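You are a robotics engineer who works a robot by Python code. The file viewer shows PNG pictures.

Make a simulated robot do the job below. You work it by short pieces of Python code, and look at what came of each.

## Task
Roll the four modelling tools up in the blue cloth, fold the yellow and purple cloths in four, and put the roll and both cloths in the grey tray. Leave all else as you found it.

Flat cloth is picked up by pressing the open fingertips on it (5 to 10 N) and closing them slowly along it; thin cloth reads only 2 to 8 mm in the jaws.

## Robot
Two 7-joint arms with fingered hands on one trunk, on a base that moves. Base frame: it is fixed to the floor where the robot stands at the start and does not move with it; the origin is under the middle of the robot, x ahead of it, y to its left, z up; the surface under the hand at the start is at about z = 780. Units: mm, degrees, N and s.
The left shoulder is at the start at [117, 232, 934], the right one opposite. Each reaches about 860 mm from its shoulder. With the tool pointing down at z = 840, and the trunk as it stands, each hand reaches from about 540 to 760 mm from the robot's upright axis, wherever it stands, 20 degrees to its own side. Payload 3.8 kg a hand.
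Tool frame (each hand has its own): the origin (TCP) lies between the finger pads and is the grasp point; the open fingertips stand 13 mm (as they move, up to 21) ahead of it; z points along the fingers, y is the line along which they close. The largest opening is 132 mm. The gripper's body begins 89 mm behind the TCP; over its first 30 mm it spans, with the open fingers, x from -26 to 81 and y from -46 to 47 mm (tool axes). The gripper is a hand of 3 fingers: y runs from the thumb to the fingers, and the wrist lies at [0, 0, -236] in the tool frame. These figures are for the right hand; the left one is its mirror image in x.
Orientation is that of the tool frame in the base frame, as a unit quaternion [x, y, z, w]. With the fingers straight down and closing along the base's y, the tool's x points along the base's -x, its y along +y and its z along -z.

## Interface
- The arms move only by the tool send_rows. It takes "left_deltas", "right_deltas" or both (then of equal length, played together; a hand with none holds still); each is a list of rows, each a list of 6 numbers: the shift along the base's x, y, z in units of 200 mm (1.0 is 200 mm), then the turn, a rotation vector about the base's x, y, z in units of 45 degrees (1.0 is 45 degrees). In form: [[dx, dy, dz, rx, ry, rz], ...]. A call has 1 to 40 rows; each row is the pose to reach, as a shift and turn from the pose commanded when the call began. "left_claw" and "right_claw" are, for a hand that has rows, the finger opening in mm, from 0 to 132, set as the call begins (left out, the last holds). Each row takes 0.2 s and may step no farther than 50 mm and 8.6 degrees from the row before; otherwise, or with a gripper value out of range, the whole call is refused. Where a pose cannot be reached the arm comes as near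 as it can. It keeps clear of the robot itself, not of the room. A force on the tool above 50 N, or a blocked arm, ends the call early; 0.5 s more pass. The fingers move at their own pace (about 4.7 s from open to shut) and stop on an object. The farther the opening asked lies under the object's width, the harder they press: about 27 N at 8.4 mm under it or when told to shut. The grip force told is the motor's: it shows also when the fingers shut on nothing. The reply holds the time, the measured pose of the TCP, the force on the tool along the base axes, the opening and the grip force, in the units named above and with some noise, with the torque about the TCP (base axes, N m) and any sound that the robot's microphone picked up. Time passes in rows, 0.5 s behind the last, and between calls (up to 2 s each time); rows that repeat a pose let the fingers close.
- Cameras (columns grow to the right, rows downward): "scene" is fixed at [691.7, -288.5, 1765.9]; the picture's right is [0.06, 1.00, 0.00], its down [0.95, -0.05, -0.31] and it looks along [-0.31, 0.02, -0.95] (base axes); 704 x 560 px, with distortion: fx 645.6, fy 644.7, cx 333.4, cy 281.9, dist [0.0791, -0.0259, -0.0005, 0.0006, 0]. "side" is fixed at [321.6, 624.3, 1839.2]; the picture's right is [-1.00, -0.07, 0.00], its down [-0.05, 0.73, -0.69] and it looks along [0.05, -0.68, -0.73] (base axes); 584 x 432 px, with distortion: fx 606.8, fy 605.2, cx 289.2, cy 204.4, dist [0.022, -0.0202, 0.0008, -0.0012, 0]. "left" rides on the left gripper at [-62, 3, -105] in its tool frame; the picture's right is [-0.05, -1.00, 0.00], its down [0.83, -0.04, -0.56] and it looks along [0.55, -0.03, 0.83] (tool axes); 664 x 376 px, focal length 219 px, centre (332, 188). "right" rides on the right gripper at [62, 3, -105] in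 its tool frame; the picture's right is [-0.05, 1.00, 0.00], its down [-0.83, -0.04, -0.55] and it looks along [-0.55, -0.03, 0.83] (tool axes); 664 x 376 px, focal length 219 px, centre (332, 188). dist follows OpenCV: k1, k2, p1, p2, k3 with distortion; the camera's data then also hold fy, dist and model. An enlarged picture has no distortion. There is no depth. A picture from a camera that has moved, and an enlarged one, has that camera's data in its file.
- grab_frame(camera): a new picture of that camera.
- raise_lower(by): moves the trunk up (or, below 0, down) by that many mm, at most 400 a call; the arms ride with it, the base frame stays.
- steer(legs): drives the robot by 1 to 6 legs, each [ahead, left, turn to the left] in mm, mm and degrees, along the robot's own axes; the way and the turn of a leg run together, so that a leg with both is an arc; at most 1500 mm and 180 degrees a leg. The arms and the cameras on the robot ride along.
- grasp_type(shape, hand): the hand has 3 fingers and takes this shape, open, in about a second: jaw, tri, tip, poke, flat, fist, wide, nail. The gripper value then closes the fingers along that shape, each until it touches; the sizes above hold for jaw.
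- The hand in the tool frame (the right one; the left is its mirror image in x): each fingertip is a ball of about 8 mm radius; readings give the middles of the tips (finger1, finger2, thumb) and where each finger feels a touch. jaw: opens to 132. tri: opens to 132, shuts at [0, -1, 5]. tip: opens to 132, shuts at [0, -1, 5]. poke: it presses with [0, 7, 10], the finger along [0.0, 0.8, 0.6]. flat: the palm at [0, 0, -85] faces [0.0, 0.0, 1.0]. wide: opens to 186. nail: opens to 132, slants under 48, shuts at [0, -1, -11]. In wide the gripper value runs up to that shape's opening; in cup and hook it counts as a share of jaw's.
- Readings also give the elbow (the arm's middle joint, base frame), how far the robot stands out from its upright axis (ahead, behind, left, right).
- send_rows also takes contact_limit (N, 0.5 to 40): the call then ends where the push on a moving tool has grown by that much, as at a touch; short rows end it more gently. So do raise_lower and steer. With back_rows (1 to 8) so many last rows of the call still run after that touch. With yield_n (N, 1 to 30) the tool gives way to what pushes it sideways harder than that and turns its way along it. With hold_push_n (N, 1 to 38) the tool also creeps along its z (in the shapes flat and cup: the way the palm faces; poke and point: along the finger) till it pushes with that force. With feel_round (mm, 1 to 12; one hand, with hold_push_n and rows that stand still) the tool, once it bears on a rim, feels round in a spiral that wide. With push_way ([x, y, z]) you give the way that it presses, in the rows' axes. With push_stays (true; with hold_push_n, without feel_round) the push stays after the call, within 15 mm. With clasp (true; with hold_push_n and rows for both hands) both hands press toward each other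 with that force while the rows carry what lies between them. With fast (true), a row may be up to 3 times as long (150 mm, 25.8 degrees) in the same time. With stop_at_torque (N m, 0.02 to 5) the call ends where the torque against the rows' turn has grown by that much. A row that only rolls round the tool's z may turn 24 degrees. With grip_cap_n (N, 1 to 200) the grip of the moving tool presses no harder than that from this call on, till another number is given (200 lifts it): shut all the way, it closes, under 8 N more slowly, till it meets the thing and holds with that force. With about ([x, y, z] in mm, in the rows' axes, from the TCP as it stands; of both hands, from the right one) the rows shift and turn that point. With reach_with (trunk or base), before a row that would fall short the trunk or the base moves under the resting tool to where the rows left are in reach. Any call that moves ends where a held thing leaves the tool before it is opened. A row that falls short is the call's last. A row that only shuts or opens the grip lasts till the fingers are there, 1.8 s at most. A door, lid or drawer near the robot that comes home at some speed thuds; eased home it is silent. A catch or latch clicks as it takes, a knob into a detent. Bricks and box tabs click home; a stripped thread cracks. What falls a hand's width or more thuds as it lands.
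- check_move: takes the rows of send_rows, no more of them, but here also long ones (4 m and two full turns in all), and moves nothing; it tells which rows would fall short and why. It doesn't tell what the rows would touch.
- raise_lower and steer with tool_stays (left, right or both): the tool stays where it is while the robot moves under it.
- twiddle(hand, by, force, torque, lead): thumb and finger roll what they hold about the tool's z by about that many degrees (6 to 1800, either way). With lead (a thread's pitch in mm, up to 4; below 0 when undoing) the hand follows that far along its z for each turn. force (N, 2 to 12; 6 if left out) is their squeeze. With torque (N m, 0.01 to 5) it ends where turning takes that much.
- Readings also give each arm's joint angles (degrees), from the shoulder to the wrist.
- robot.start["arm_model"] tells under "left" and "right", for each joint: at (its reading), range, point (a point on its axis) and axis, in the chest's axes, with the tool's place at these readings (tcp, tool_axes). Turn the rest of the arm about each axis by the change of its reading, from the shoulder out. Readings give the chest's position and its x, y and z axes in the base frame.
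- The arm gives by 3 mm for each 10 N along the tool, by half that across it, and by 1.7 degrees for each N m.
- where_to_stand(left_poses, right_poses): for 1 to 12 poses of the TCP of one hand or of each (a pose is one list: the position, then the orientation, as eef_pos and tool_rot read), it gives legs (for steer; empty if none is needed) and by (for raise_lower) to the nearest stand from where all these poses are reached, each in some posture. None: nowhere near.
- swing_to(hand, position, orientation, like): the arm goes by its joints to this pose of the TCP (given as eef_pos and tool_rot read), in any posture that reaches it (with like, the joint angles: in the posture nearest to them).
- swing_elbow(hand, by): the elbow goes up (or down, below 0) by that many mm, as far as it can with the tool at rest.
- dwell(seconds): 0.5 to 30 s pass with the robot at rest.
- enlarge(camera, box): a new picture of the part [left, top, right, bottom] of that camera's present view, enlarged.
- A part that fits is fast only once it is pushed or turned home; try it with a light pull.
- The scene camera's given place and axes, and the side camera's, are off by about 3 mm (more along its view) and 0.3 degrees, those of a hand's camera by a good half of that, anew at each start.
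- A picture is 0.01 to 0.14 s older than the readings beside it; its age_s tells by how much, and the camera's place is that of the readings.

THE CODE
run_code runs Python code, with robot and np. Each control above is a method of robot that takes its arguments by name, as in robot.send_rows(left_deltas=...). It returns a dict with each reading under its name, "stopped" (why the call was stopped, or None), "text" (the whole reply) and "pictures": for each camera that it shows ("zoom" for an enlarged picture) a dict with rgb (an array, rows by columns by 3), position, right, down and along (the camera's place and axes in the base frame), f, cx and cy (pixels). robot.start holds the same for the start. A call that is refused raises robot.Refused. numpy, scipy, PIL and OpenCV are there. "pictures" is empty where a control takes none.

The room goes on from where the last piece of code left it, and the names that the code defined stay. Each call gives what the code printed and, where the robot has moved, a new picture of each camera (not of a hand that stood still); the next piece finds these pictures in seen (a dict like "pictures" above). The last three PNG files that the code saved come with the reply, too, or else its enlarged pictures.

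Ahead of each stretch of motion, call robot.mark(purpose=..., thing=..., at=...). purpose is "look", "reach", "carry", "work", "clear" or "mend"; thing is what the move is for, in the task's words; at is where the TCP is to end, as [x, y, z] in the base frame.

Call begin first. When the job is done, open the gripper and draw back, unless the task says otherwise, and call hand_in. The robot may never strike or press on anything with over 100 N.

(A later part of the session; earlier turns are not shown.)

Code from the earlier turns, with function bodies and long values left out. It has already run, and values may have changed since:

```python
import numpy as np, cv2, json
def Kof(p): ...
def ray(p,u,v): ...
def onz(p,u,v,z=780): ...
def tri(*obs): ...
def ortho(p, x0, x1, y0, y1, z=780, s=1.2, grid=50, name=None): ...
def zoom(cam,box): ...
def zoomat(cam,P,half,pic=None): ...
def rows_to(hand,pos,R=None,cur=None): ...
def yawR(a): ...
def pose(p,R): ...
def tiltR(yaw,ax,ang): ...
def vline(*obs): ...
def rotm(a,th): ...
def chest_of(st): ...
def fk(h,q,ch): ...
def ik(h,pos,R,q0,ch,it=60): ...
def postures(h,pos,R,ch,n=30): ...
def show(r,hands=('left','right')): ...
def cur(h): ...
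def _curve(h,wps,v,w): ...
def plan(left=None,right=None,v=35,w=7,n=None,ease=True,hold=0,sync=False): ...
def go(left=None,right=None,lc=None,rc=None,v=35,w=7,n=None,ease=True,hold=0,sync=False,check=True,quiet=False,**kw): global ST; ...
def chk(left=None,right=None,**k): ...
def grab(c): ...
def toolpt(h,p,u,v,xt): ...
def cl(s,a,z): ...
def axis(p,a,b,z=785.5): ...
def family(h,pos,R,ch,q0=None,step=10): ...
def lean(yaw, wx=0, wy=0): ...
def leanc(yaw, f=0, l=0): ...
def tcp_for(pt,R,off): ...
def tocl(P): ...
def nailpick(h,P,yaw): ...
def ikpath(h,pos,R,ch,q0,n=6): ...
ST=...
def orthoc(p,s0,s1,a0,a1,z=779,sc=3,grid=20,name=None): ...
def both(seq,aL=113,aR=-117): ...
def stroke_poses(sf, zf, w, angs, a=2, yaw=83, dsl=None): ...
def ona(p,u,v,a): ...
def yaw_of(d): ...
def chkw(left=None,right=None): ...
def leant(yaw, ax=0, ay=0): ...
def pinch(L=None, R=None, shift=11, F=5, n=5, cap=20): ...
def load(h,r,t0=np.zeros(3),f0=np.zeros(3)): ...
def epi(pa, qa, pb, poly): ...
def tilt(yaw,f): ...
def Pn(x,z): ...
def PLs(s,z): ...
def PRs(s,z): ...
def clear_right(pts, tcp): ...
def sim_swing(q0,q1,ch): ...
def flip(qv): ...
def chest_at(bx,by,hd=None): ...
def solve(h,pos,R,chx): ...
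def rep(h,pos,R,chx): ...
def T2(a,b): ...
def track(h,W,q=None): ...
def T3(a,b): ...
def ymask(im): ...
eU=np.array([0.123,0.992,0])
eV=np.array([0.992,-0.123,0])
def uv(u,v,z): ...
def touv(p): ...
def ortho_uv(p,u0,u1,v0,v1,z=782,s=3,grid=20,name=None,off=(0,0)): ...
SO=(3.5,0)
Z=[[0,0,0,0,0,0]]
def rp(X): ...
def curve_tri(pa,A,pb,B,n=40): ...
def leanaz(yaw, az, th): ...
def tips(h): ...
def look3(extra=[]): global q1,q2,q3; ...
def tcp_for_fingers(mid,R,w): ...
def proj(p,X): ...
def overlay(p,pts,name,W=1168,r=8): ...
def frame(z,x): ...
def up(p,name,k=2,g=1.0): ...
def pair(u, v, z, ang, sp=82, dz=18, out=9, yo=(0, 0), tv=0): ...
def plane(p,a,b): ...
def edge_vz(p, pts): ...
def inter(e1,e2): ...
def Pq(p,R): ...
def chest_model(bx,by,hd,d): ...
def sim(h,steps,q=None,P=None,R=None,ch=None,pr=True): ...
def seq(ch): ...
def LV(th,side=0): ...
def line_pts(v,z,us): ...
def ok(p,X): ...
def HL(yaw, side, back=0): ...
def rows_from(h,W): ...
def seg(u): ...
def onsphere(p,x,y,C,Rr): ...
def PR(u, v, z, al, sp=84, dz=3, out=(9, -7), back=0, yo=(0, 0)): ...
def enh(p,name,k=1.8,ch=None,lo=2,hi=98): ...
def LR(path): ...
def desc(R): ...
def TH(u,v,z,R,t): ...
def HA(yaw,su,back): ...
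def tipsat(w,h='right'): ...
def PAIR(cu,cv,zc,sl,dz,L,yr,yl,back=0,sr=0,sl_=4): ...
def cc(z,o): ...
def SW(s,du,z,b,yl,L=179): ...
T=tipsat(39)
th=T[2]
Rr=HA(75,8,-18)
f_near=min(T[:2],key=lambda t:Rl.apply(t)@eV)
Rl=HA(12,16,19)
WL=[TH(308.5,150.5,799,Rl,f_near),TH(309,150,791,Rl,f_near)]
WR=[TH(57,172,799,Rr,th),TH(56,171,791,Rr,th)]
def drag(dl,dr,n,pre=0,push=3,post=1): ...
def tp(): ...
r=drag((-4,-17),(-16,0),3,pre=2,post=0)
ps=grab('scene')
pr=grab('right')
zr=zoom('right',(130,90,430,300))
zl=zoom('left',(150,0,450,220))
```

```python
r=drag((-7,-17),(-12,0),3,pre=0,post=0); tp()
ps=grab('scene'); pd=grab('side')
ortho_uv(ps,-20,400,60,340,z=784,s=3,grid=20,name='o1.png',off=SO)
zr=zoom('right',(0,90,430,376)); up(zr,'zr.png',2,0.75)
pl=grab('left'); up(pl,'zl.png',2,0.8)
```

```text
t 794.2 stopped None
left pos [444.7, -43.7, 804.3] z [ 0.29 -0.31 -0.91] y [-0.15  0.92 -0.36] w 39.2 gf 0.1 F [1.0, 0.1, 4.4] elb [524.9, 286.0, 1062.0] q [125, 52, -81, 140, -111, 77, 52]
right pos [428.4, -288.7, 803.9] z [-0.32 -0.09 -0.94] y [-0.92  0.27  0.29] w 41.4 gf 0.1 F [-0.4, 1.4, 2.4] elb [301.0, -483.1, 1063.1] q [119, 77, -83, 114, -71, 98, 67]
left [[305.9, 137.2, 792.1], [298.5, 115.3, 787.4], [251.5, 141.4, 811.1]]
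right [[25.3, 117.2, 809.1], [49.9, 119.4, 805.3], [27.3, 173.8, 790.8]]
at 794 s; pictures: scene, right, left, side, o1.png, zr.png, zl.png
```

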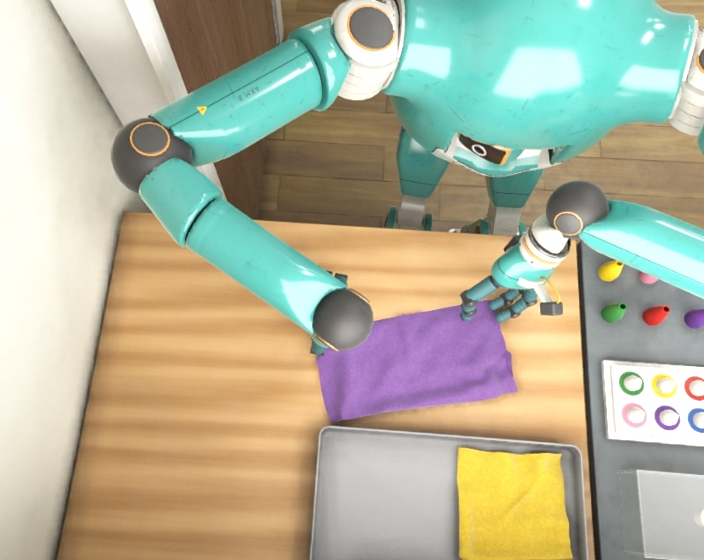

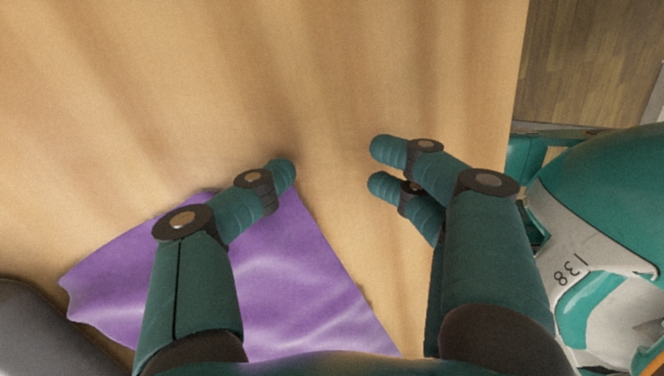

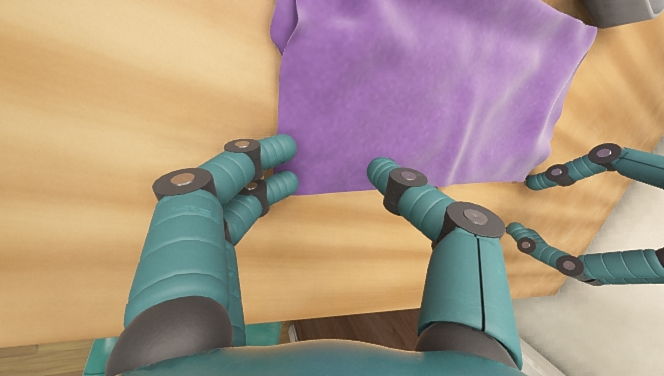

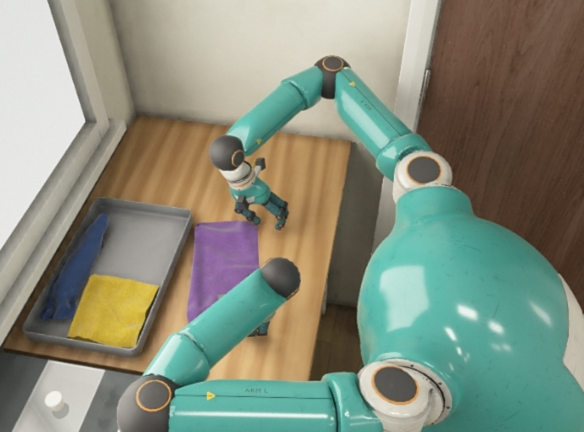

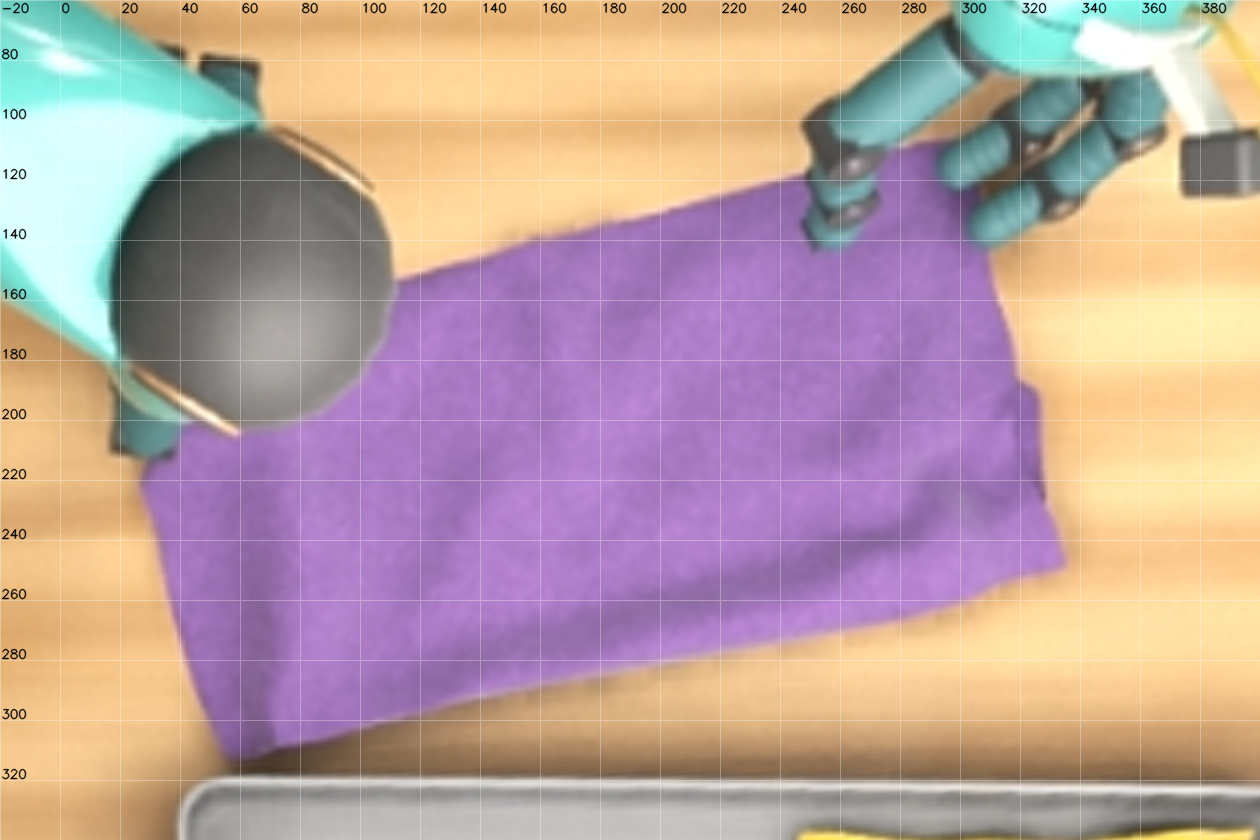

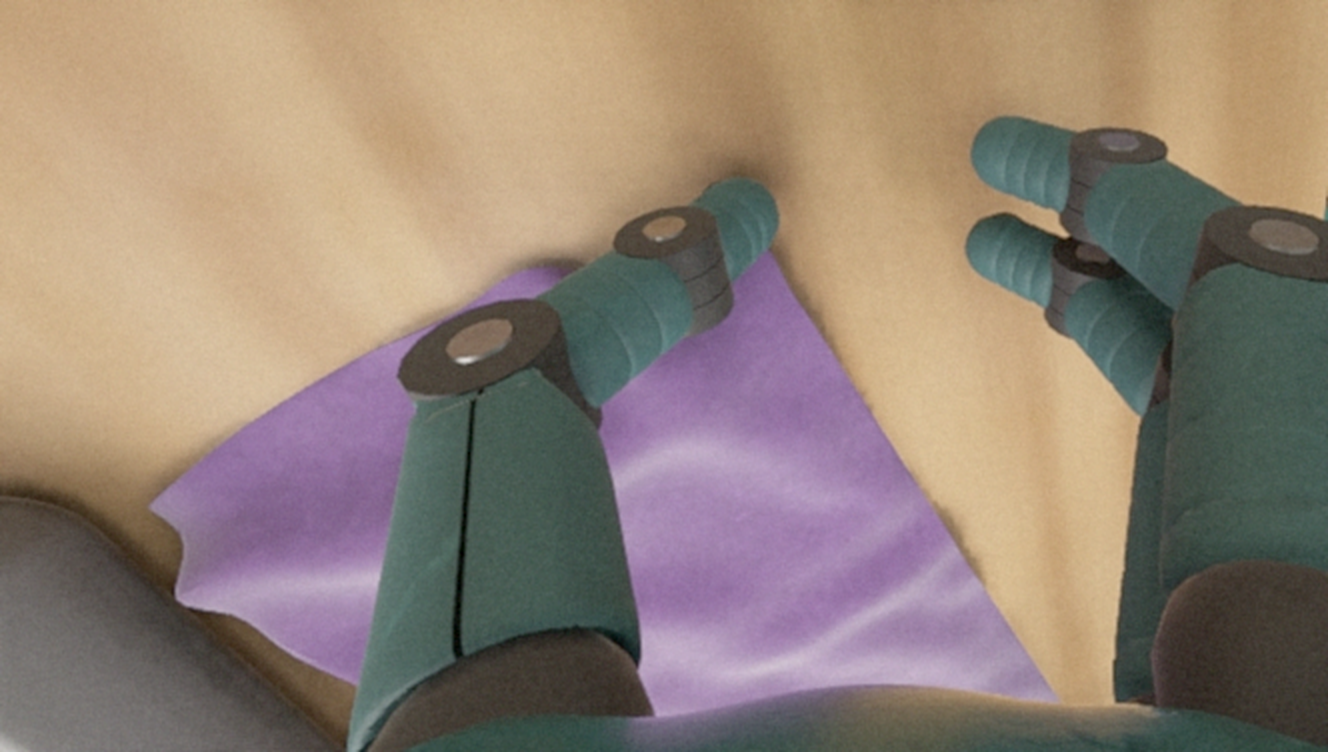

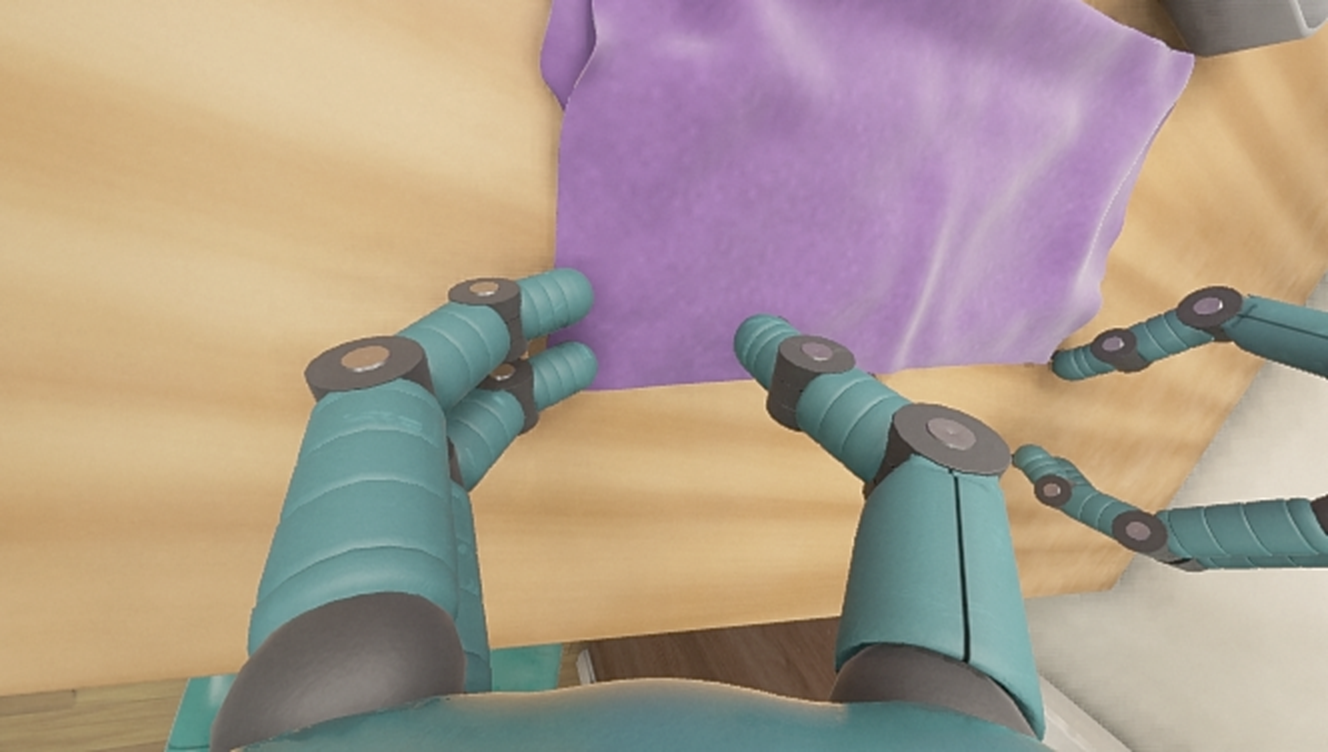

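```python
sl=13.2; a=np.radians(sl); eS=np.array([np.cos(a),-np.sin(a)]); eN=np.array([np.sin(a),np.cos(a)])  # along strip, toward fold
Mf=np.array([195,281.]); 
PLf=Mf-eN*22; PRn=Mf-eN*113
print(PLf,PRn)
RLp=HA(6.2,0.9,-3.9); RRp=HA(8,-0.9,3.9)
pL,RL0=cur('left'); pR,RR0=cur('right')
WL=[(pL+[0,0,22],RL0),(uv(262,205,838),HA(9,11,6)),(uv(215,255,832),HA(7,4,-3)),(uv(*PLf,816),RLp)]
WR=[(pR+[0,0,22],RR0),(uv(75,150,838),HA(55,4,-9)),(uv(135,160,832),HA(25,0,1)),(uv(*PRn,816),RRp)]
track('right',WR); track('left',WL)
ok=chkw(WL,WR)
ok2=chkw(WL+[(uv(*PLf,795),RLp)],WR+[(uv(*PRn,795),RRp)])
```

```text
[189.97628086 259.58126414] [169.19635168 170.98558398]
r [ 428. -289.  826.] err 0.0 [121, 78, -81, 114, -69, 100, 67] elb [ 298. -483. 1072.] clr 112
r [ 437. -248.  838.] err 0.0 [124, 77, -80, 120, -71, 93, 94] elb [ 300. -478. 1085.] clr 115
r [ 454. -190.  832.] err 0.0 [127, 72, -82, 126, -78, 84, 135] elb [ 323. -459. 1091.] clr 136
r [ 469. -157.  816.] err 0.0 [127, 66, -83, 125, -83, 81, 157] elb [ 348. -437. 1086.] clr 158
l [445. -44. 826.] err 0.1 [127, 53, -79, 140, -106, 78, 51] elb [ 521.  289. 1077.] 
l [515. -69. 838.] err 0.0 [128, 51, -78, 113, -86, 77, 21] elb [ 523.  276. 1077.] 
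l [ 558. -122.  832.] err 0.0 [129, 35, -80, 82, -76, 86, 3] elb [ 523.  188. 1066.] 
l [ 560. -147.  816.] err 0.0 [130, 28, -81, 73, -77, 88, 0] elb [ 515.  147. 1057.] 
every row is in reach
every row is in reach
at 794 s; pictures: scene, side
```

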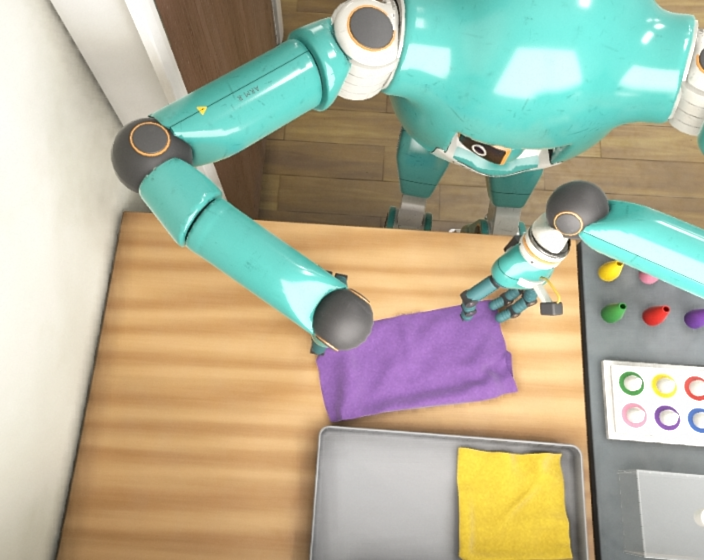

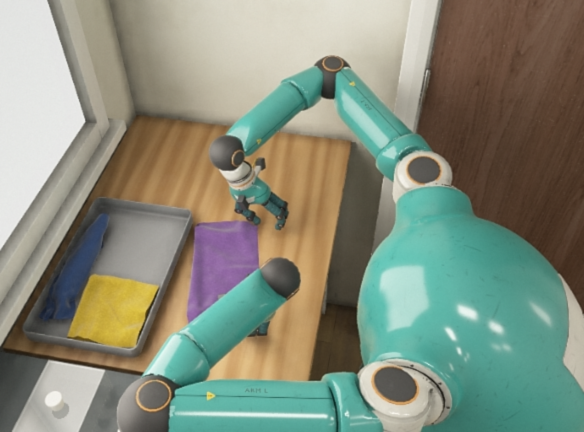

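```python
robot.mark(purpose='reach',thing='purple cloth',at=[float(x) for x in uv(*PRn,795)])
r=go(WL,WR,lc=40,rc=40,sync=True); tp()
ps=grab('scene'); pd=grab('side'); pl=grab('left'); pr=grab('right')
ortho_uv(ps,-20,400,60,340,z=784,s=3,grid=20,name='o1.png',off=SO)
ortho_uv(pr,-20,400,60,340,z=783,s=3,grid=20,name='o2.png')
ortho_uv(pl,-20,400,60,340,z=783,s=3,grid=20,name='o3.png')
```

```text
t 797.1 stopped None
left pos [559.6, -147.4, 813.7] z [-0.07 -0.01 -1.  ] y [-0.11  0.99 -0.01] w 39.2 gf 0.2 F [-0.5, 0.0, -0.5] elb [515.9, 149.1, 1056.1] q [129, 28, -82, 73, -77, 88, 0]
right pos [468.6, -157.4, 814.3] z [ 0.06  0.01 -1.  ] y [-0.14  0.99 -0.  ] w 40.0 gf 0.0 F [-0.5, 0.2, -0.5] elb [348.2, -437.2, 1084.9] q [127, 66, -83, 125, -83, 81, 157]
  >> ["left joints allow a turn about the tool's z of: [170.0, -200.0]", "right joints allow a turn about the tool's z of: [10.0, -330.0]", 'stops so far: 2']
left [[219.1, 263.5, 807.5], [213.4, 240.5, 808.6], [161.5, 265.6, 809.8]]
right [[192.4, 151.4, 808.4], [199.6, 175.3, 810.3], [140.8, 177.9, 810.1]]
at 797 s; pictures: scene, right, left, side, o1.png, o2.png, o3.png
```

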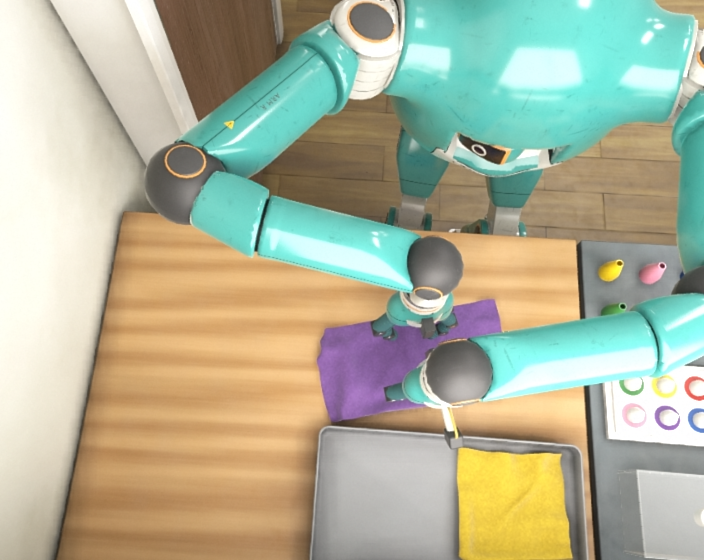

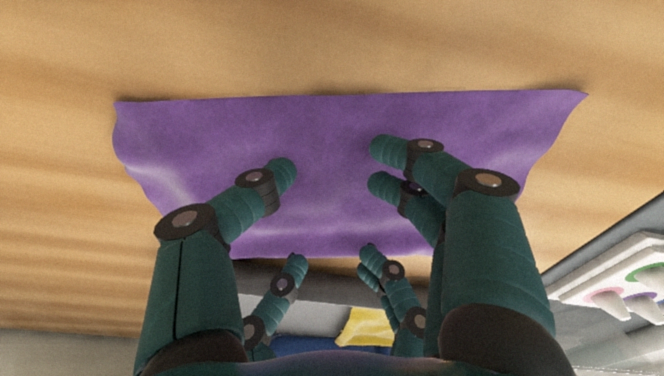

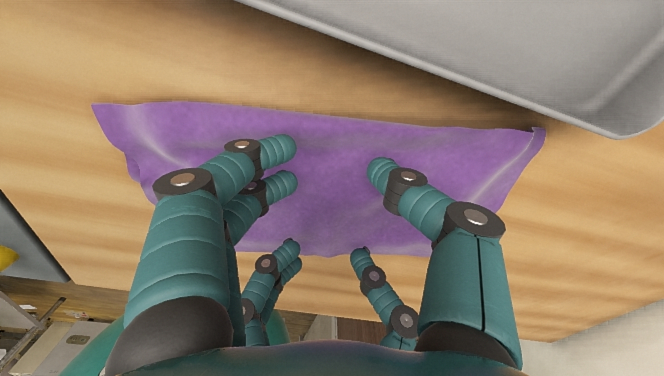

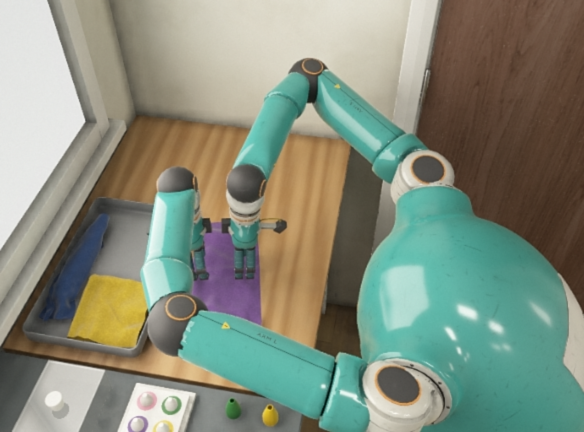

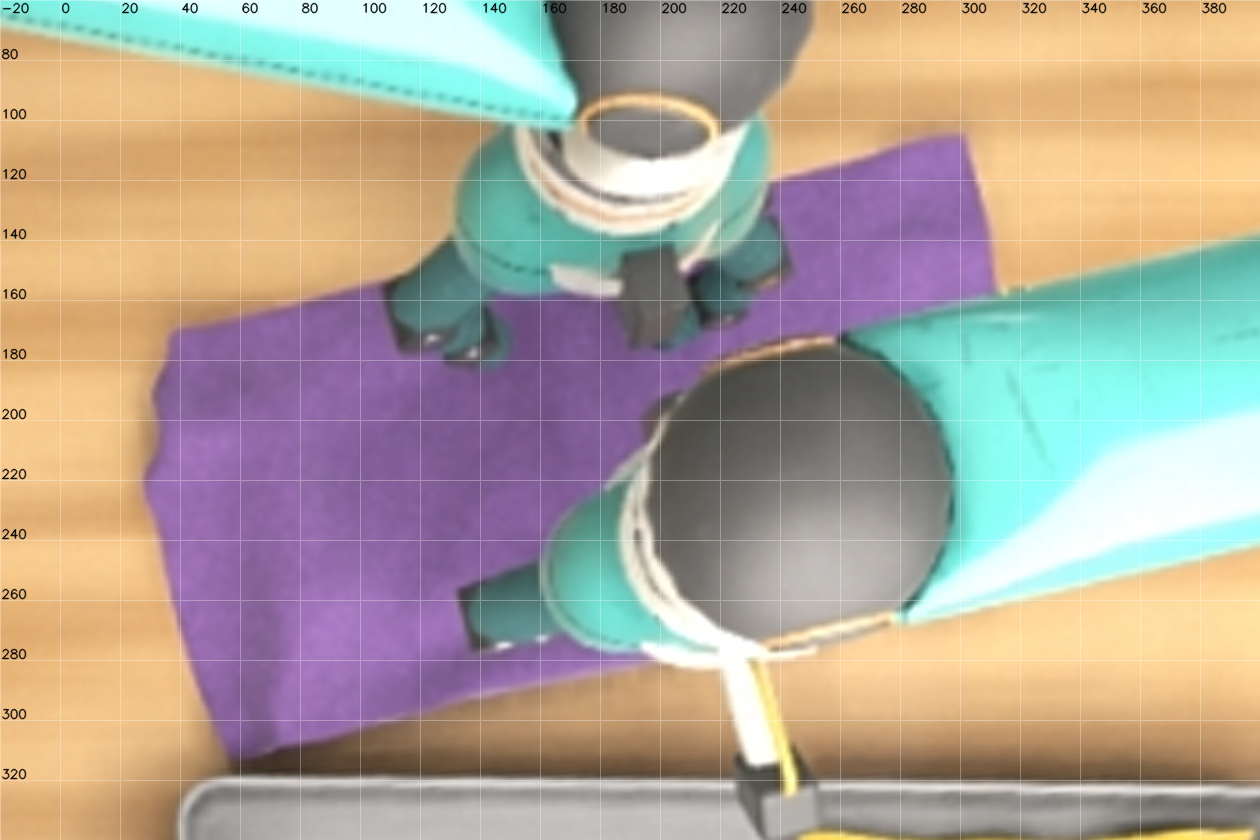

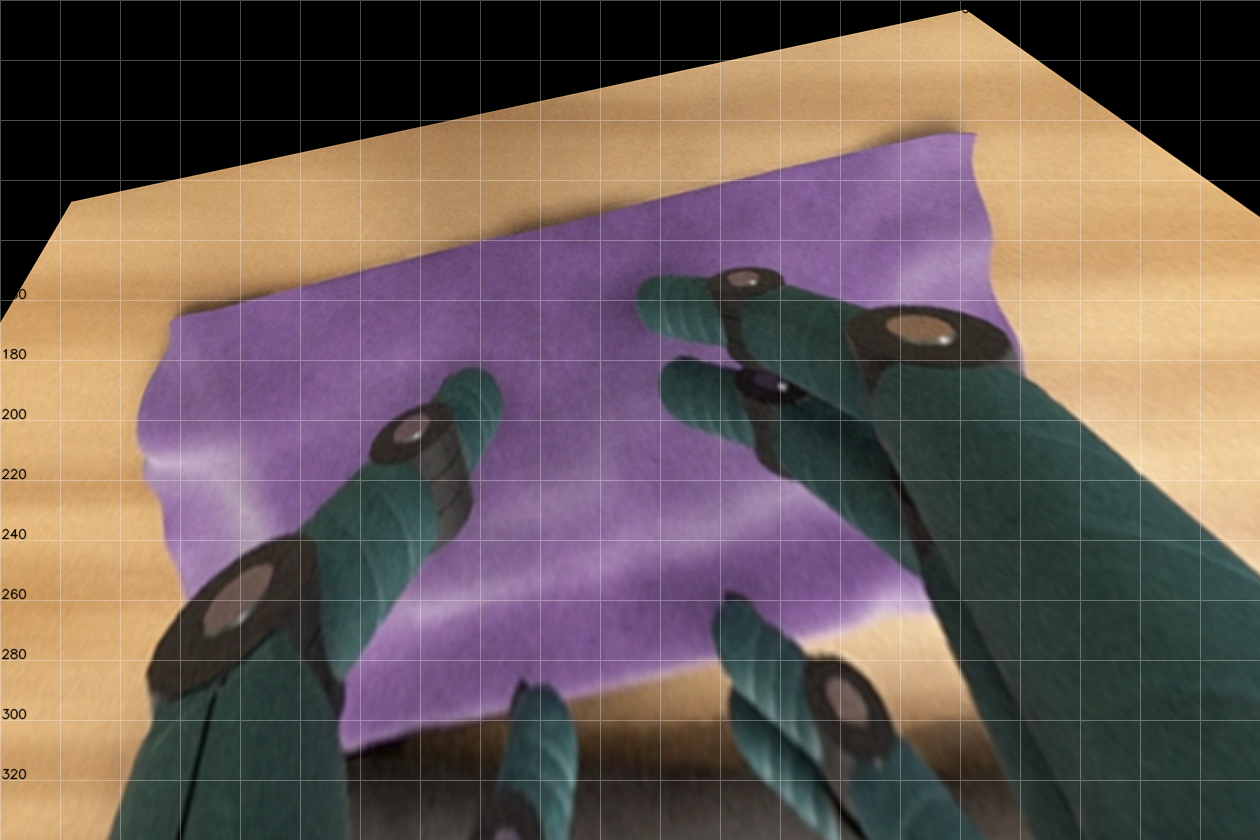

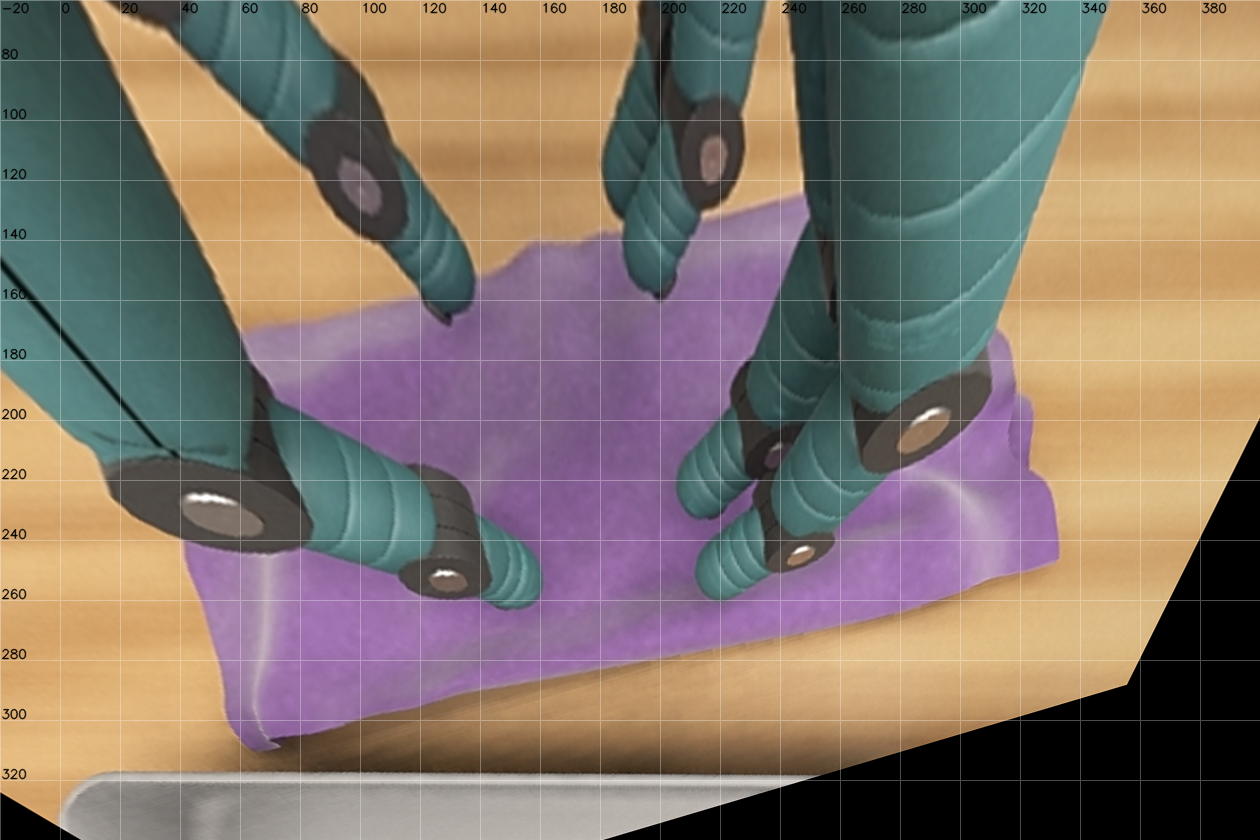

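```python
PRn=np.array([171.5,170.5]); PLf=np.array([188,258.5])
RLp=HA(5.5,0.7,-3.4); RRp=HA(7,-0.7,3.4)
WL=[(uv(*PLf,804),RLp),(uv(*PLf,795.5),RLp)]; WR=[(uv(*PRn,804),RRp),(uv(*PRn,797),RRp)]
r=go(WL,WR,sync=True,v=12,w=4,quiet=True)
r=robot.send_rows(left_deltas=Z*5,right_deltas=Z*5,hold_push_n=6,push_way=[0,0,-1]); ST.update(r); show(r); tp()
print([l for l in r['text'].split('\n') if 'touch' in l or 'feel' in l])
```

```text
t 799.4 stopped None
left pos [558.7, -148.6, 792.4] z [-0.05  0.   -1.  ] y [-0.09  1.    0.01] w 40.7 gf 0.1 F [-0.1, 0.5, 7.0] elb [516.1, 143.1, 1046.0] q [128, 27, -83, 73, -79, 86, 0]
right pos [469.6, -153.6, 795.9] z [ 0.07  0.01 -1.  ] y [-0.12  0.99  0.01] w 39.2 gf 0.0 F [-0.5, 0.8, 7.9] elb [354.1, -434.9, 1074.0] q [125, 65, -84, 125, -86, 79, 159]
left [[217.9, 263.4, 786.8], [213.1, 240.5, 788.7], [160.1, 264.4, 788.1]]
right [[196.5, 153.0, 790.4], [203.4, 176.3, 792.1], [144.6, 178.0, 791.4]]
[]
at 799 s; pictures: scene, right, left, side
```

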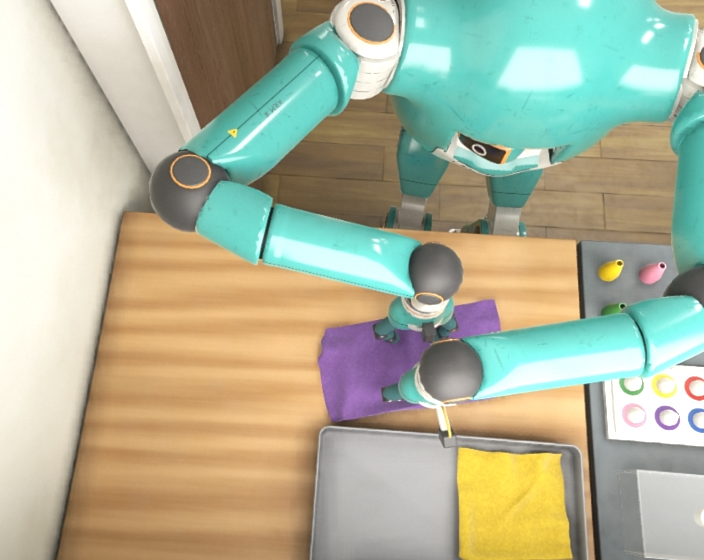

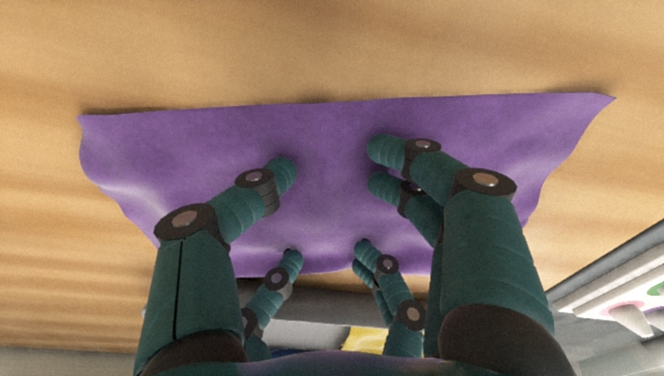

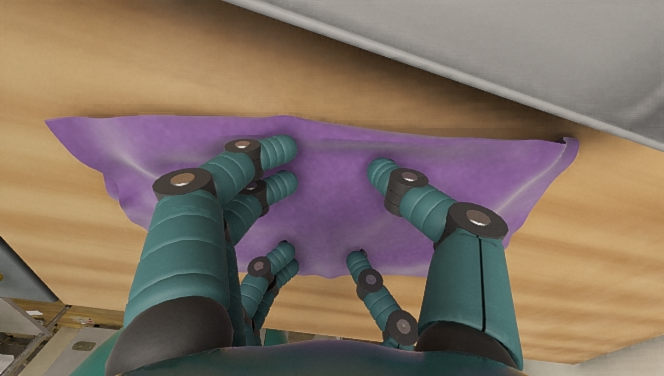

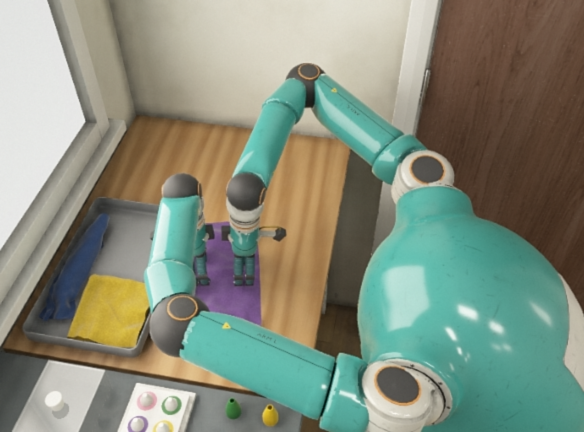

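```python
r=robot.send_rows(left_deltas=Z*10,right_deltas=Z*10,left_claw=0,right_claw=0,grip_cap_n=20,hold_push_n=6,push_way=[0,0,-1]); ST.update(r); show(r); tp()
for h in('left','right'):
    t=np.array(tips(h)); print(h,'sep',np.linalg.norm((t[:2].mean(0)-t[2])).round(1))
ps=grab('scene')
ortho_uv(ps,-20,400,60,340,z=784,s=3,grid=20,name='o1.png',off=SO)
zr=zoom('right',(150,50,520,300)); up(zr,'zr.png',2,0.7)
zl=zoom('left',(150,50,520,300)); up(zl,'zl.png',2,0.8)
```

```text
t 804.3 stopped None
left pos [557.1, -149.6, 792.1] z [-0.06 -0.   -1.  ] y [-0.09  1.    0.  ] w 0.0 gf 19.6 F [-4.2, 0.5, 5.5] elb [516.1, 142.9, 1045.0] q [128, 27, -83, 73, -78, 86, 0]
right pos [470.9, -154.4, 795.7] z [ 0.07  0.01 -1.  ] y [-0.12  0.99 -0.  ] w 0.0 gf 20.0 F [2.3, 1.2, 5.3] elb [354.1, -434.9, 1074.0] q [125, 65, -84, 125, -86, 80, 159]
left [[194.8, 267.3, 787.8], [188.4, 244.2, 786.4], [178.1, 258.5, 788.4]]
right [[178.5, 158.5, 791.0], [182.4, 181.5, 790.5], [168.9, 173.2, 791.2]]
left sep 13.8
right sep 12.0
at 804 s; pictures: scene, right, left, side, o1.png, zr.png, zl.png
```

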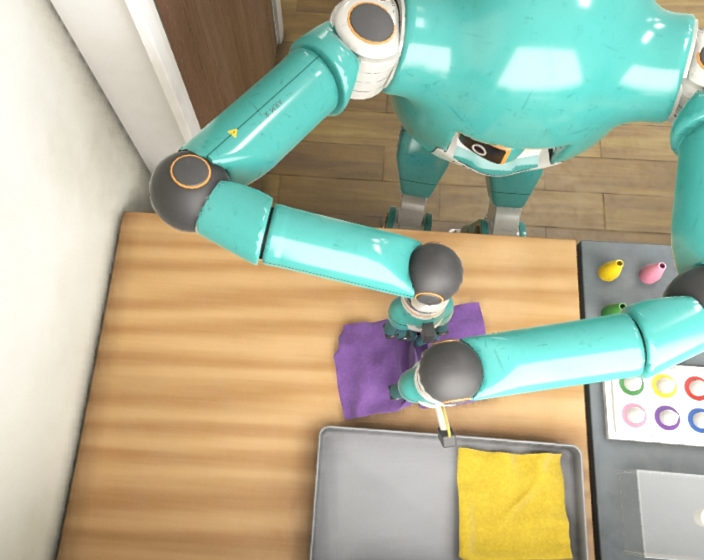

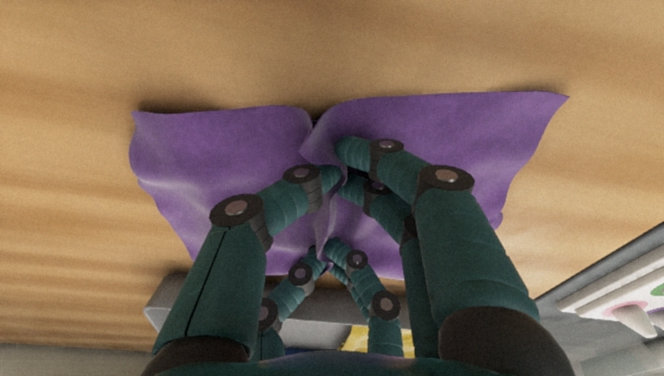

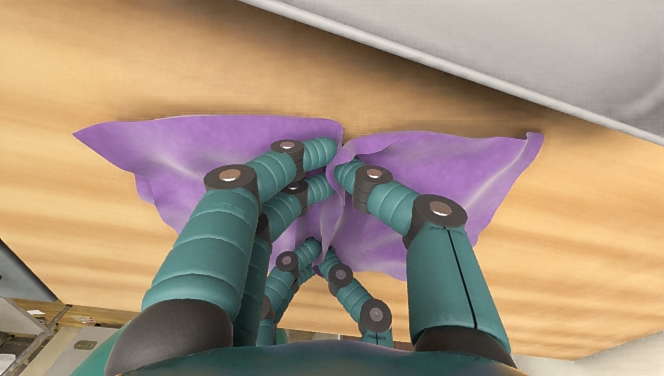

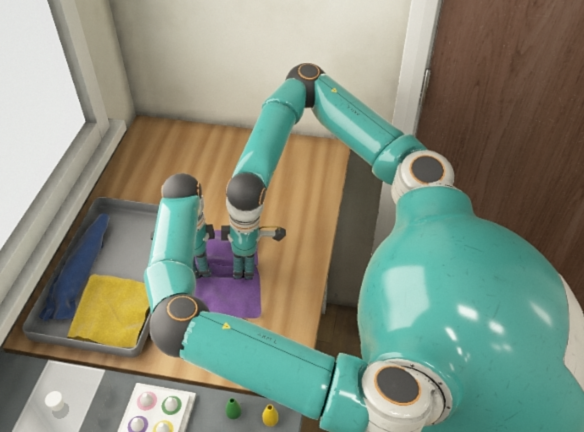

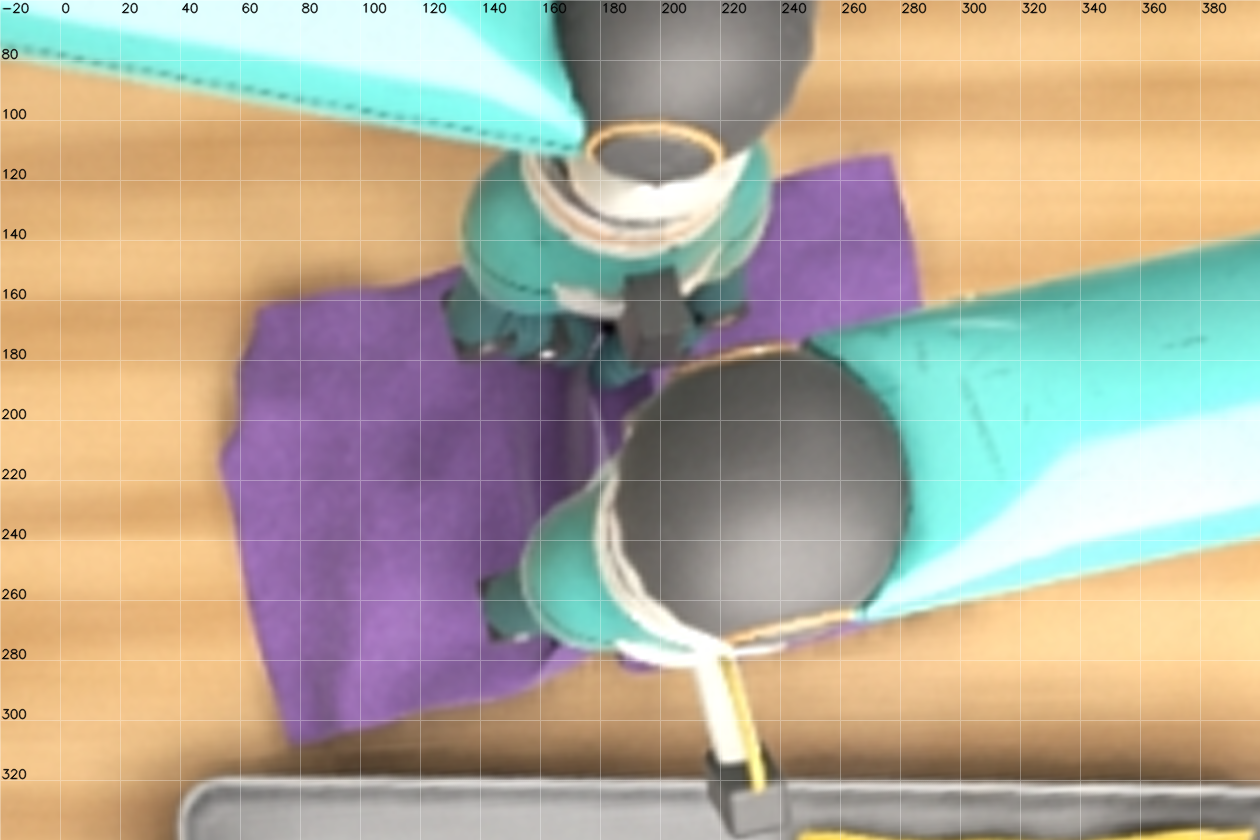

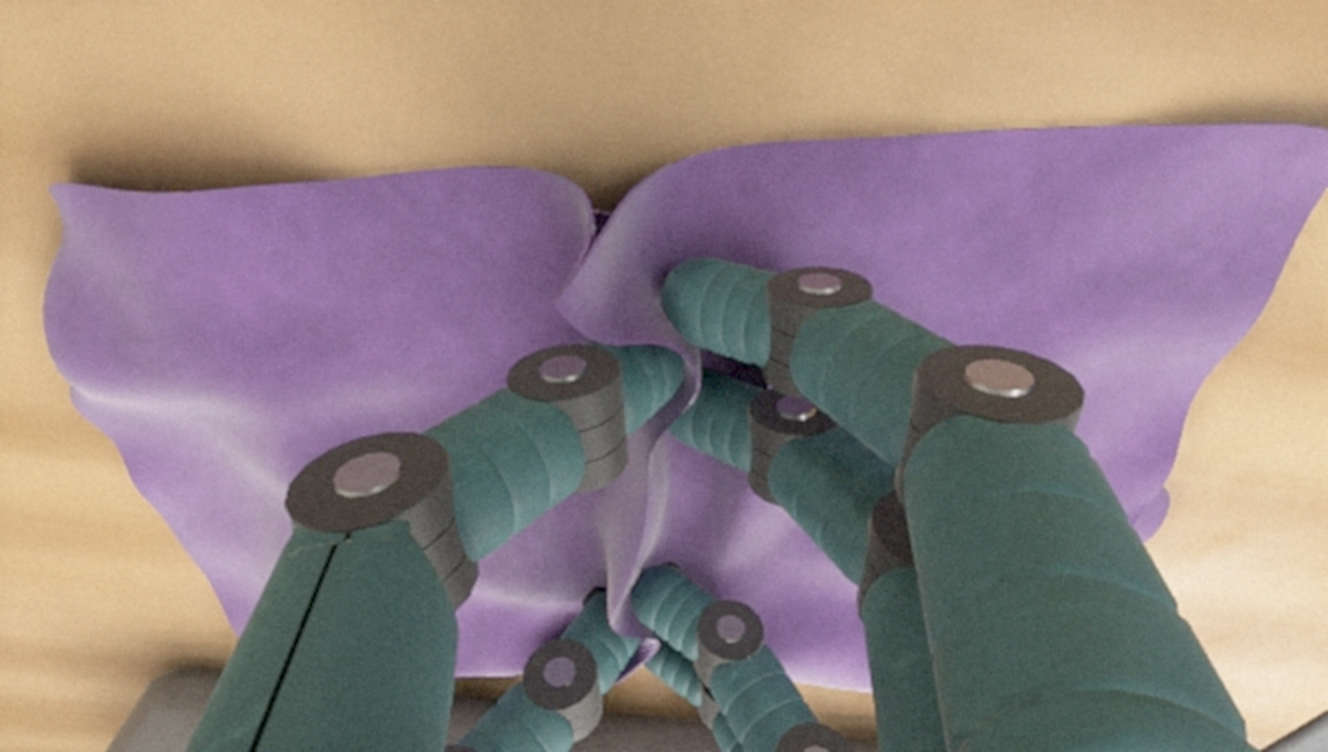

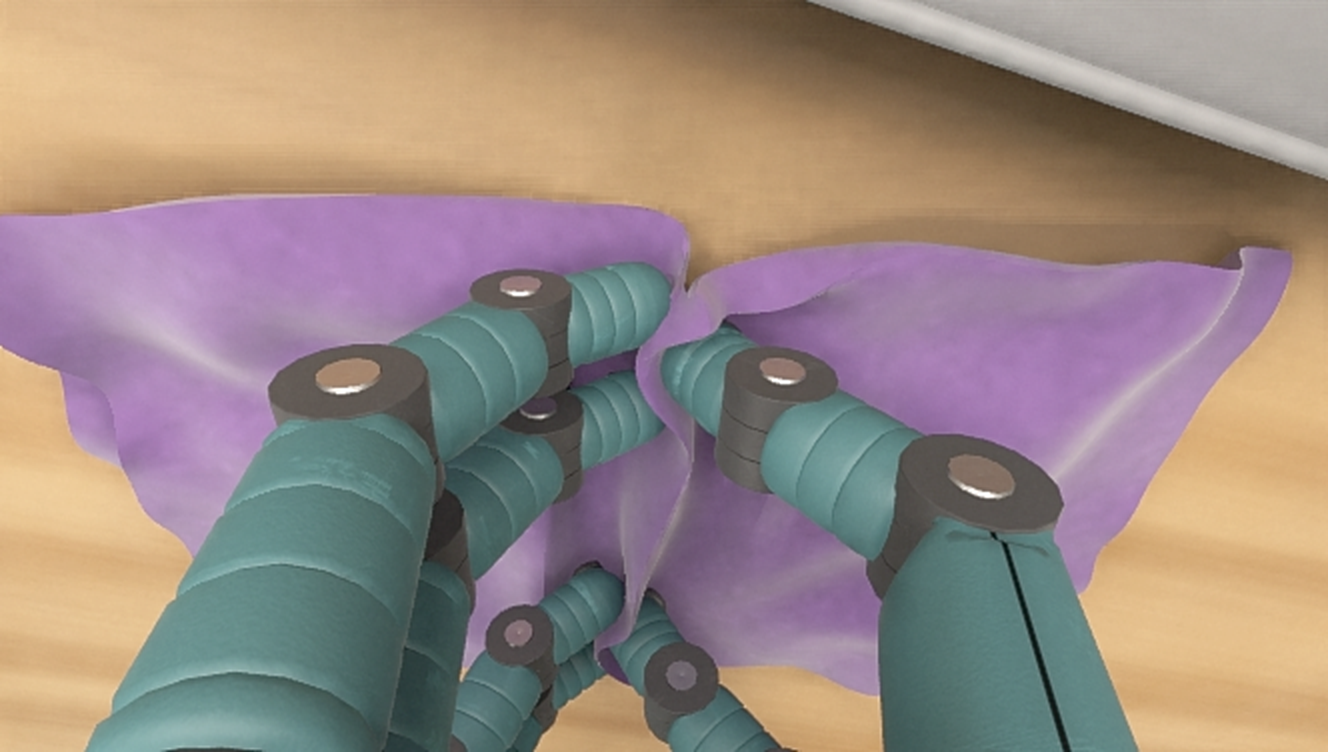

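```python
pL,RL0=cur('left'); pR,RR0=cur('right')
d=(pL-pR); d[2]=0; d/=np.linalg.norm(d)
print(touv(pL),touv(pR),np.linalg.norm(pL-pR))
RLp=HA(5,0.9,-5); RRp=HA(6,-0.9,5)
WL=[(pL-d*1.5+[0,0,12],RL0),(pL-d*1.5+[0,0,55],RLp)]; WR=[(pR+d*1.5+[0,0,12],RR0),(pR+d*1.5+[0,0,55],RRp)]
robot.mark(purpose='work',thing='purple cloth',at=[float(x) for x in pR+[0,0,165]])
r=go(WL,WR,sync=True,v=10,w=4); tp()
zr=zoom('right',(80,20,590,330)); up(zr,'zr.png',2,0.65)
zl=zoom('left',(80,20,590,330)); up(zl,'zl.png',2,0.8)
```

```text
[187.3711 256.884 ] [172.0069 171.964 ] 86.40856439034275
t 806.2 stopped None
left pos [557.3, -149.4, 844.1] z [-0.08 -0.01 -1.  ] y [-0.09  1.    0.  ] w 0.0 gf 19.9 F [-2.1, 0.2, -0.8] elb [512.0, 143.9, 1070.1] q [132, 28, -80, 71, -75, 91, -2]
right pos [471.9, -154.9, 847.7] z [ 0.08  0.   -1.  ] y [-0.1   0.99 -0.  ] w 0.0 gf 20.5 F [1.3, 0.3, -0.4] elb [346.1, -435.2, 1098.0] q [130, 66, -80, 124, -79, 84, 159]
  >> ["left joints allow a turn about the tool's z of: [170.0, -180.0]", "right joints allow a turn about the tool's z of: [10.0, -330.0]", 'stops so far: 2']
left [[195.0, 267.4, 839.5], [188.1, 244.5, 838.9], [178.3, 258.6, 840.4]]
right [[178.4, 159.7, 842.9], [181.8, 182.8, 842.6], [168.5, 174.2, 843.2]]
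at 806 s; pictures: scene, right, left, side, zr.png, zl.png
```

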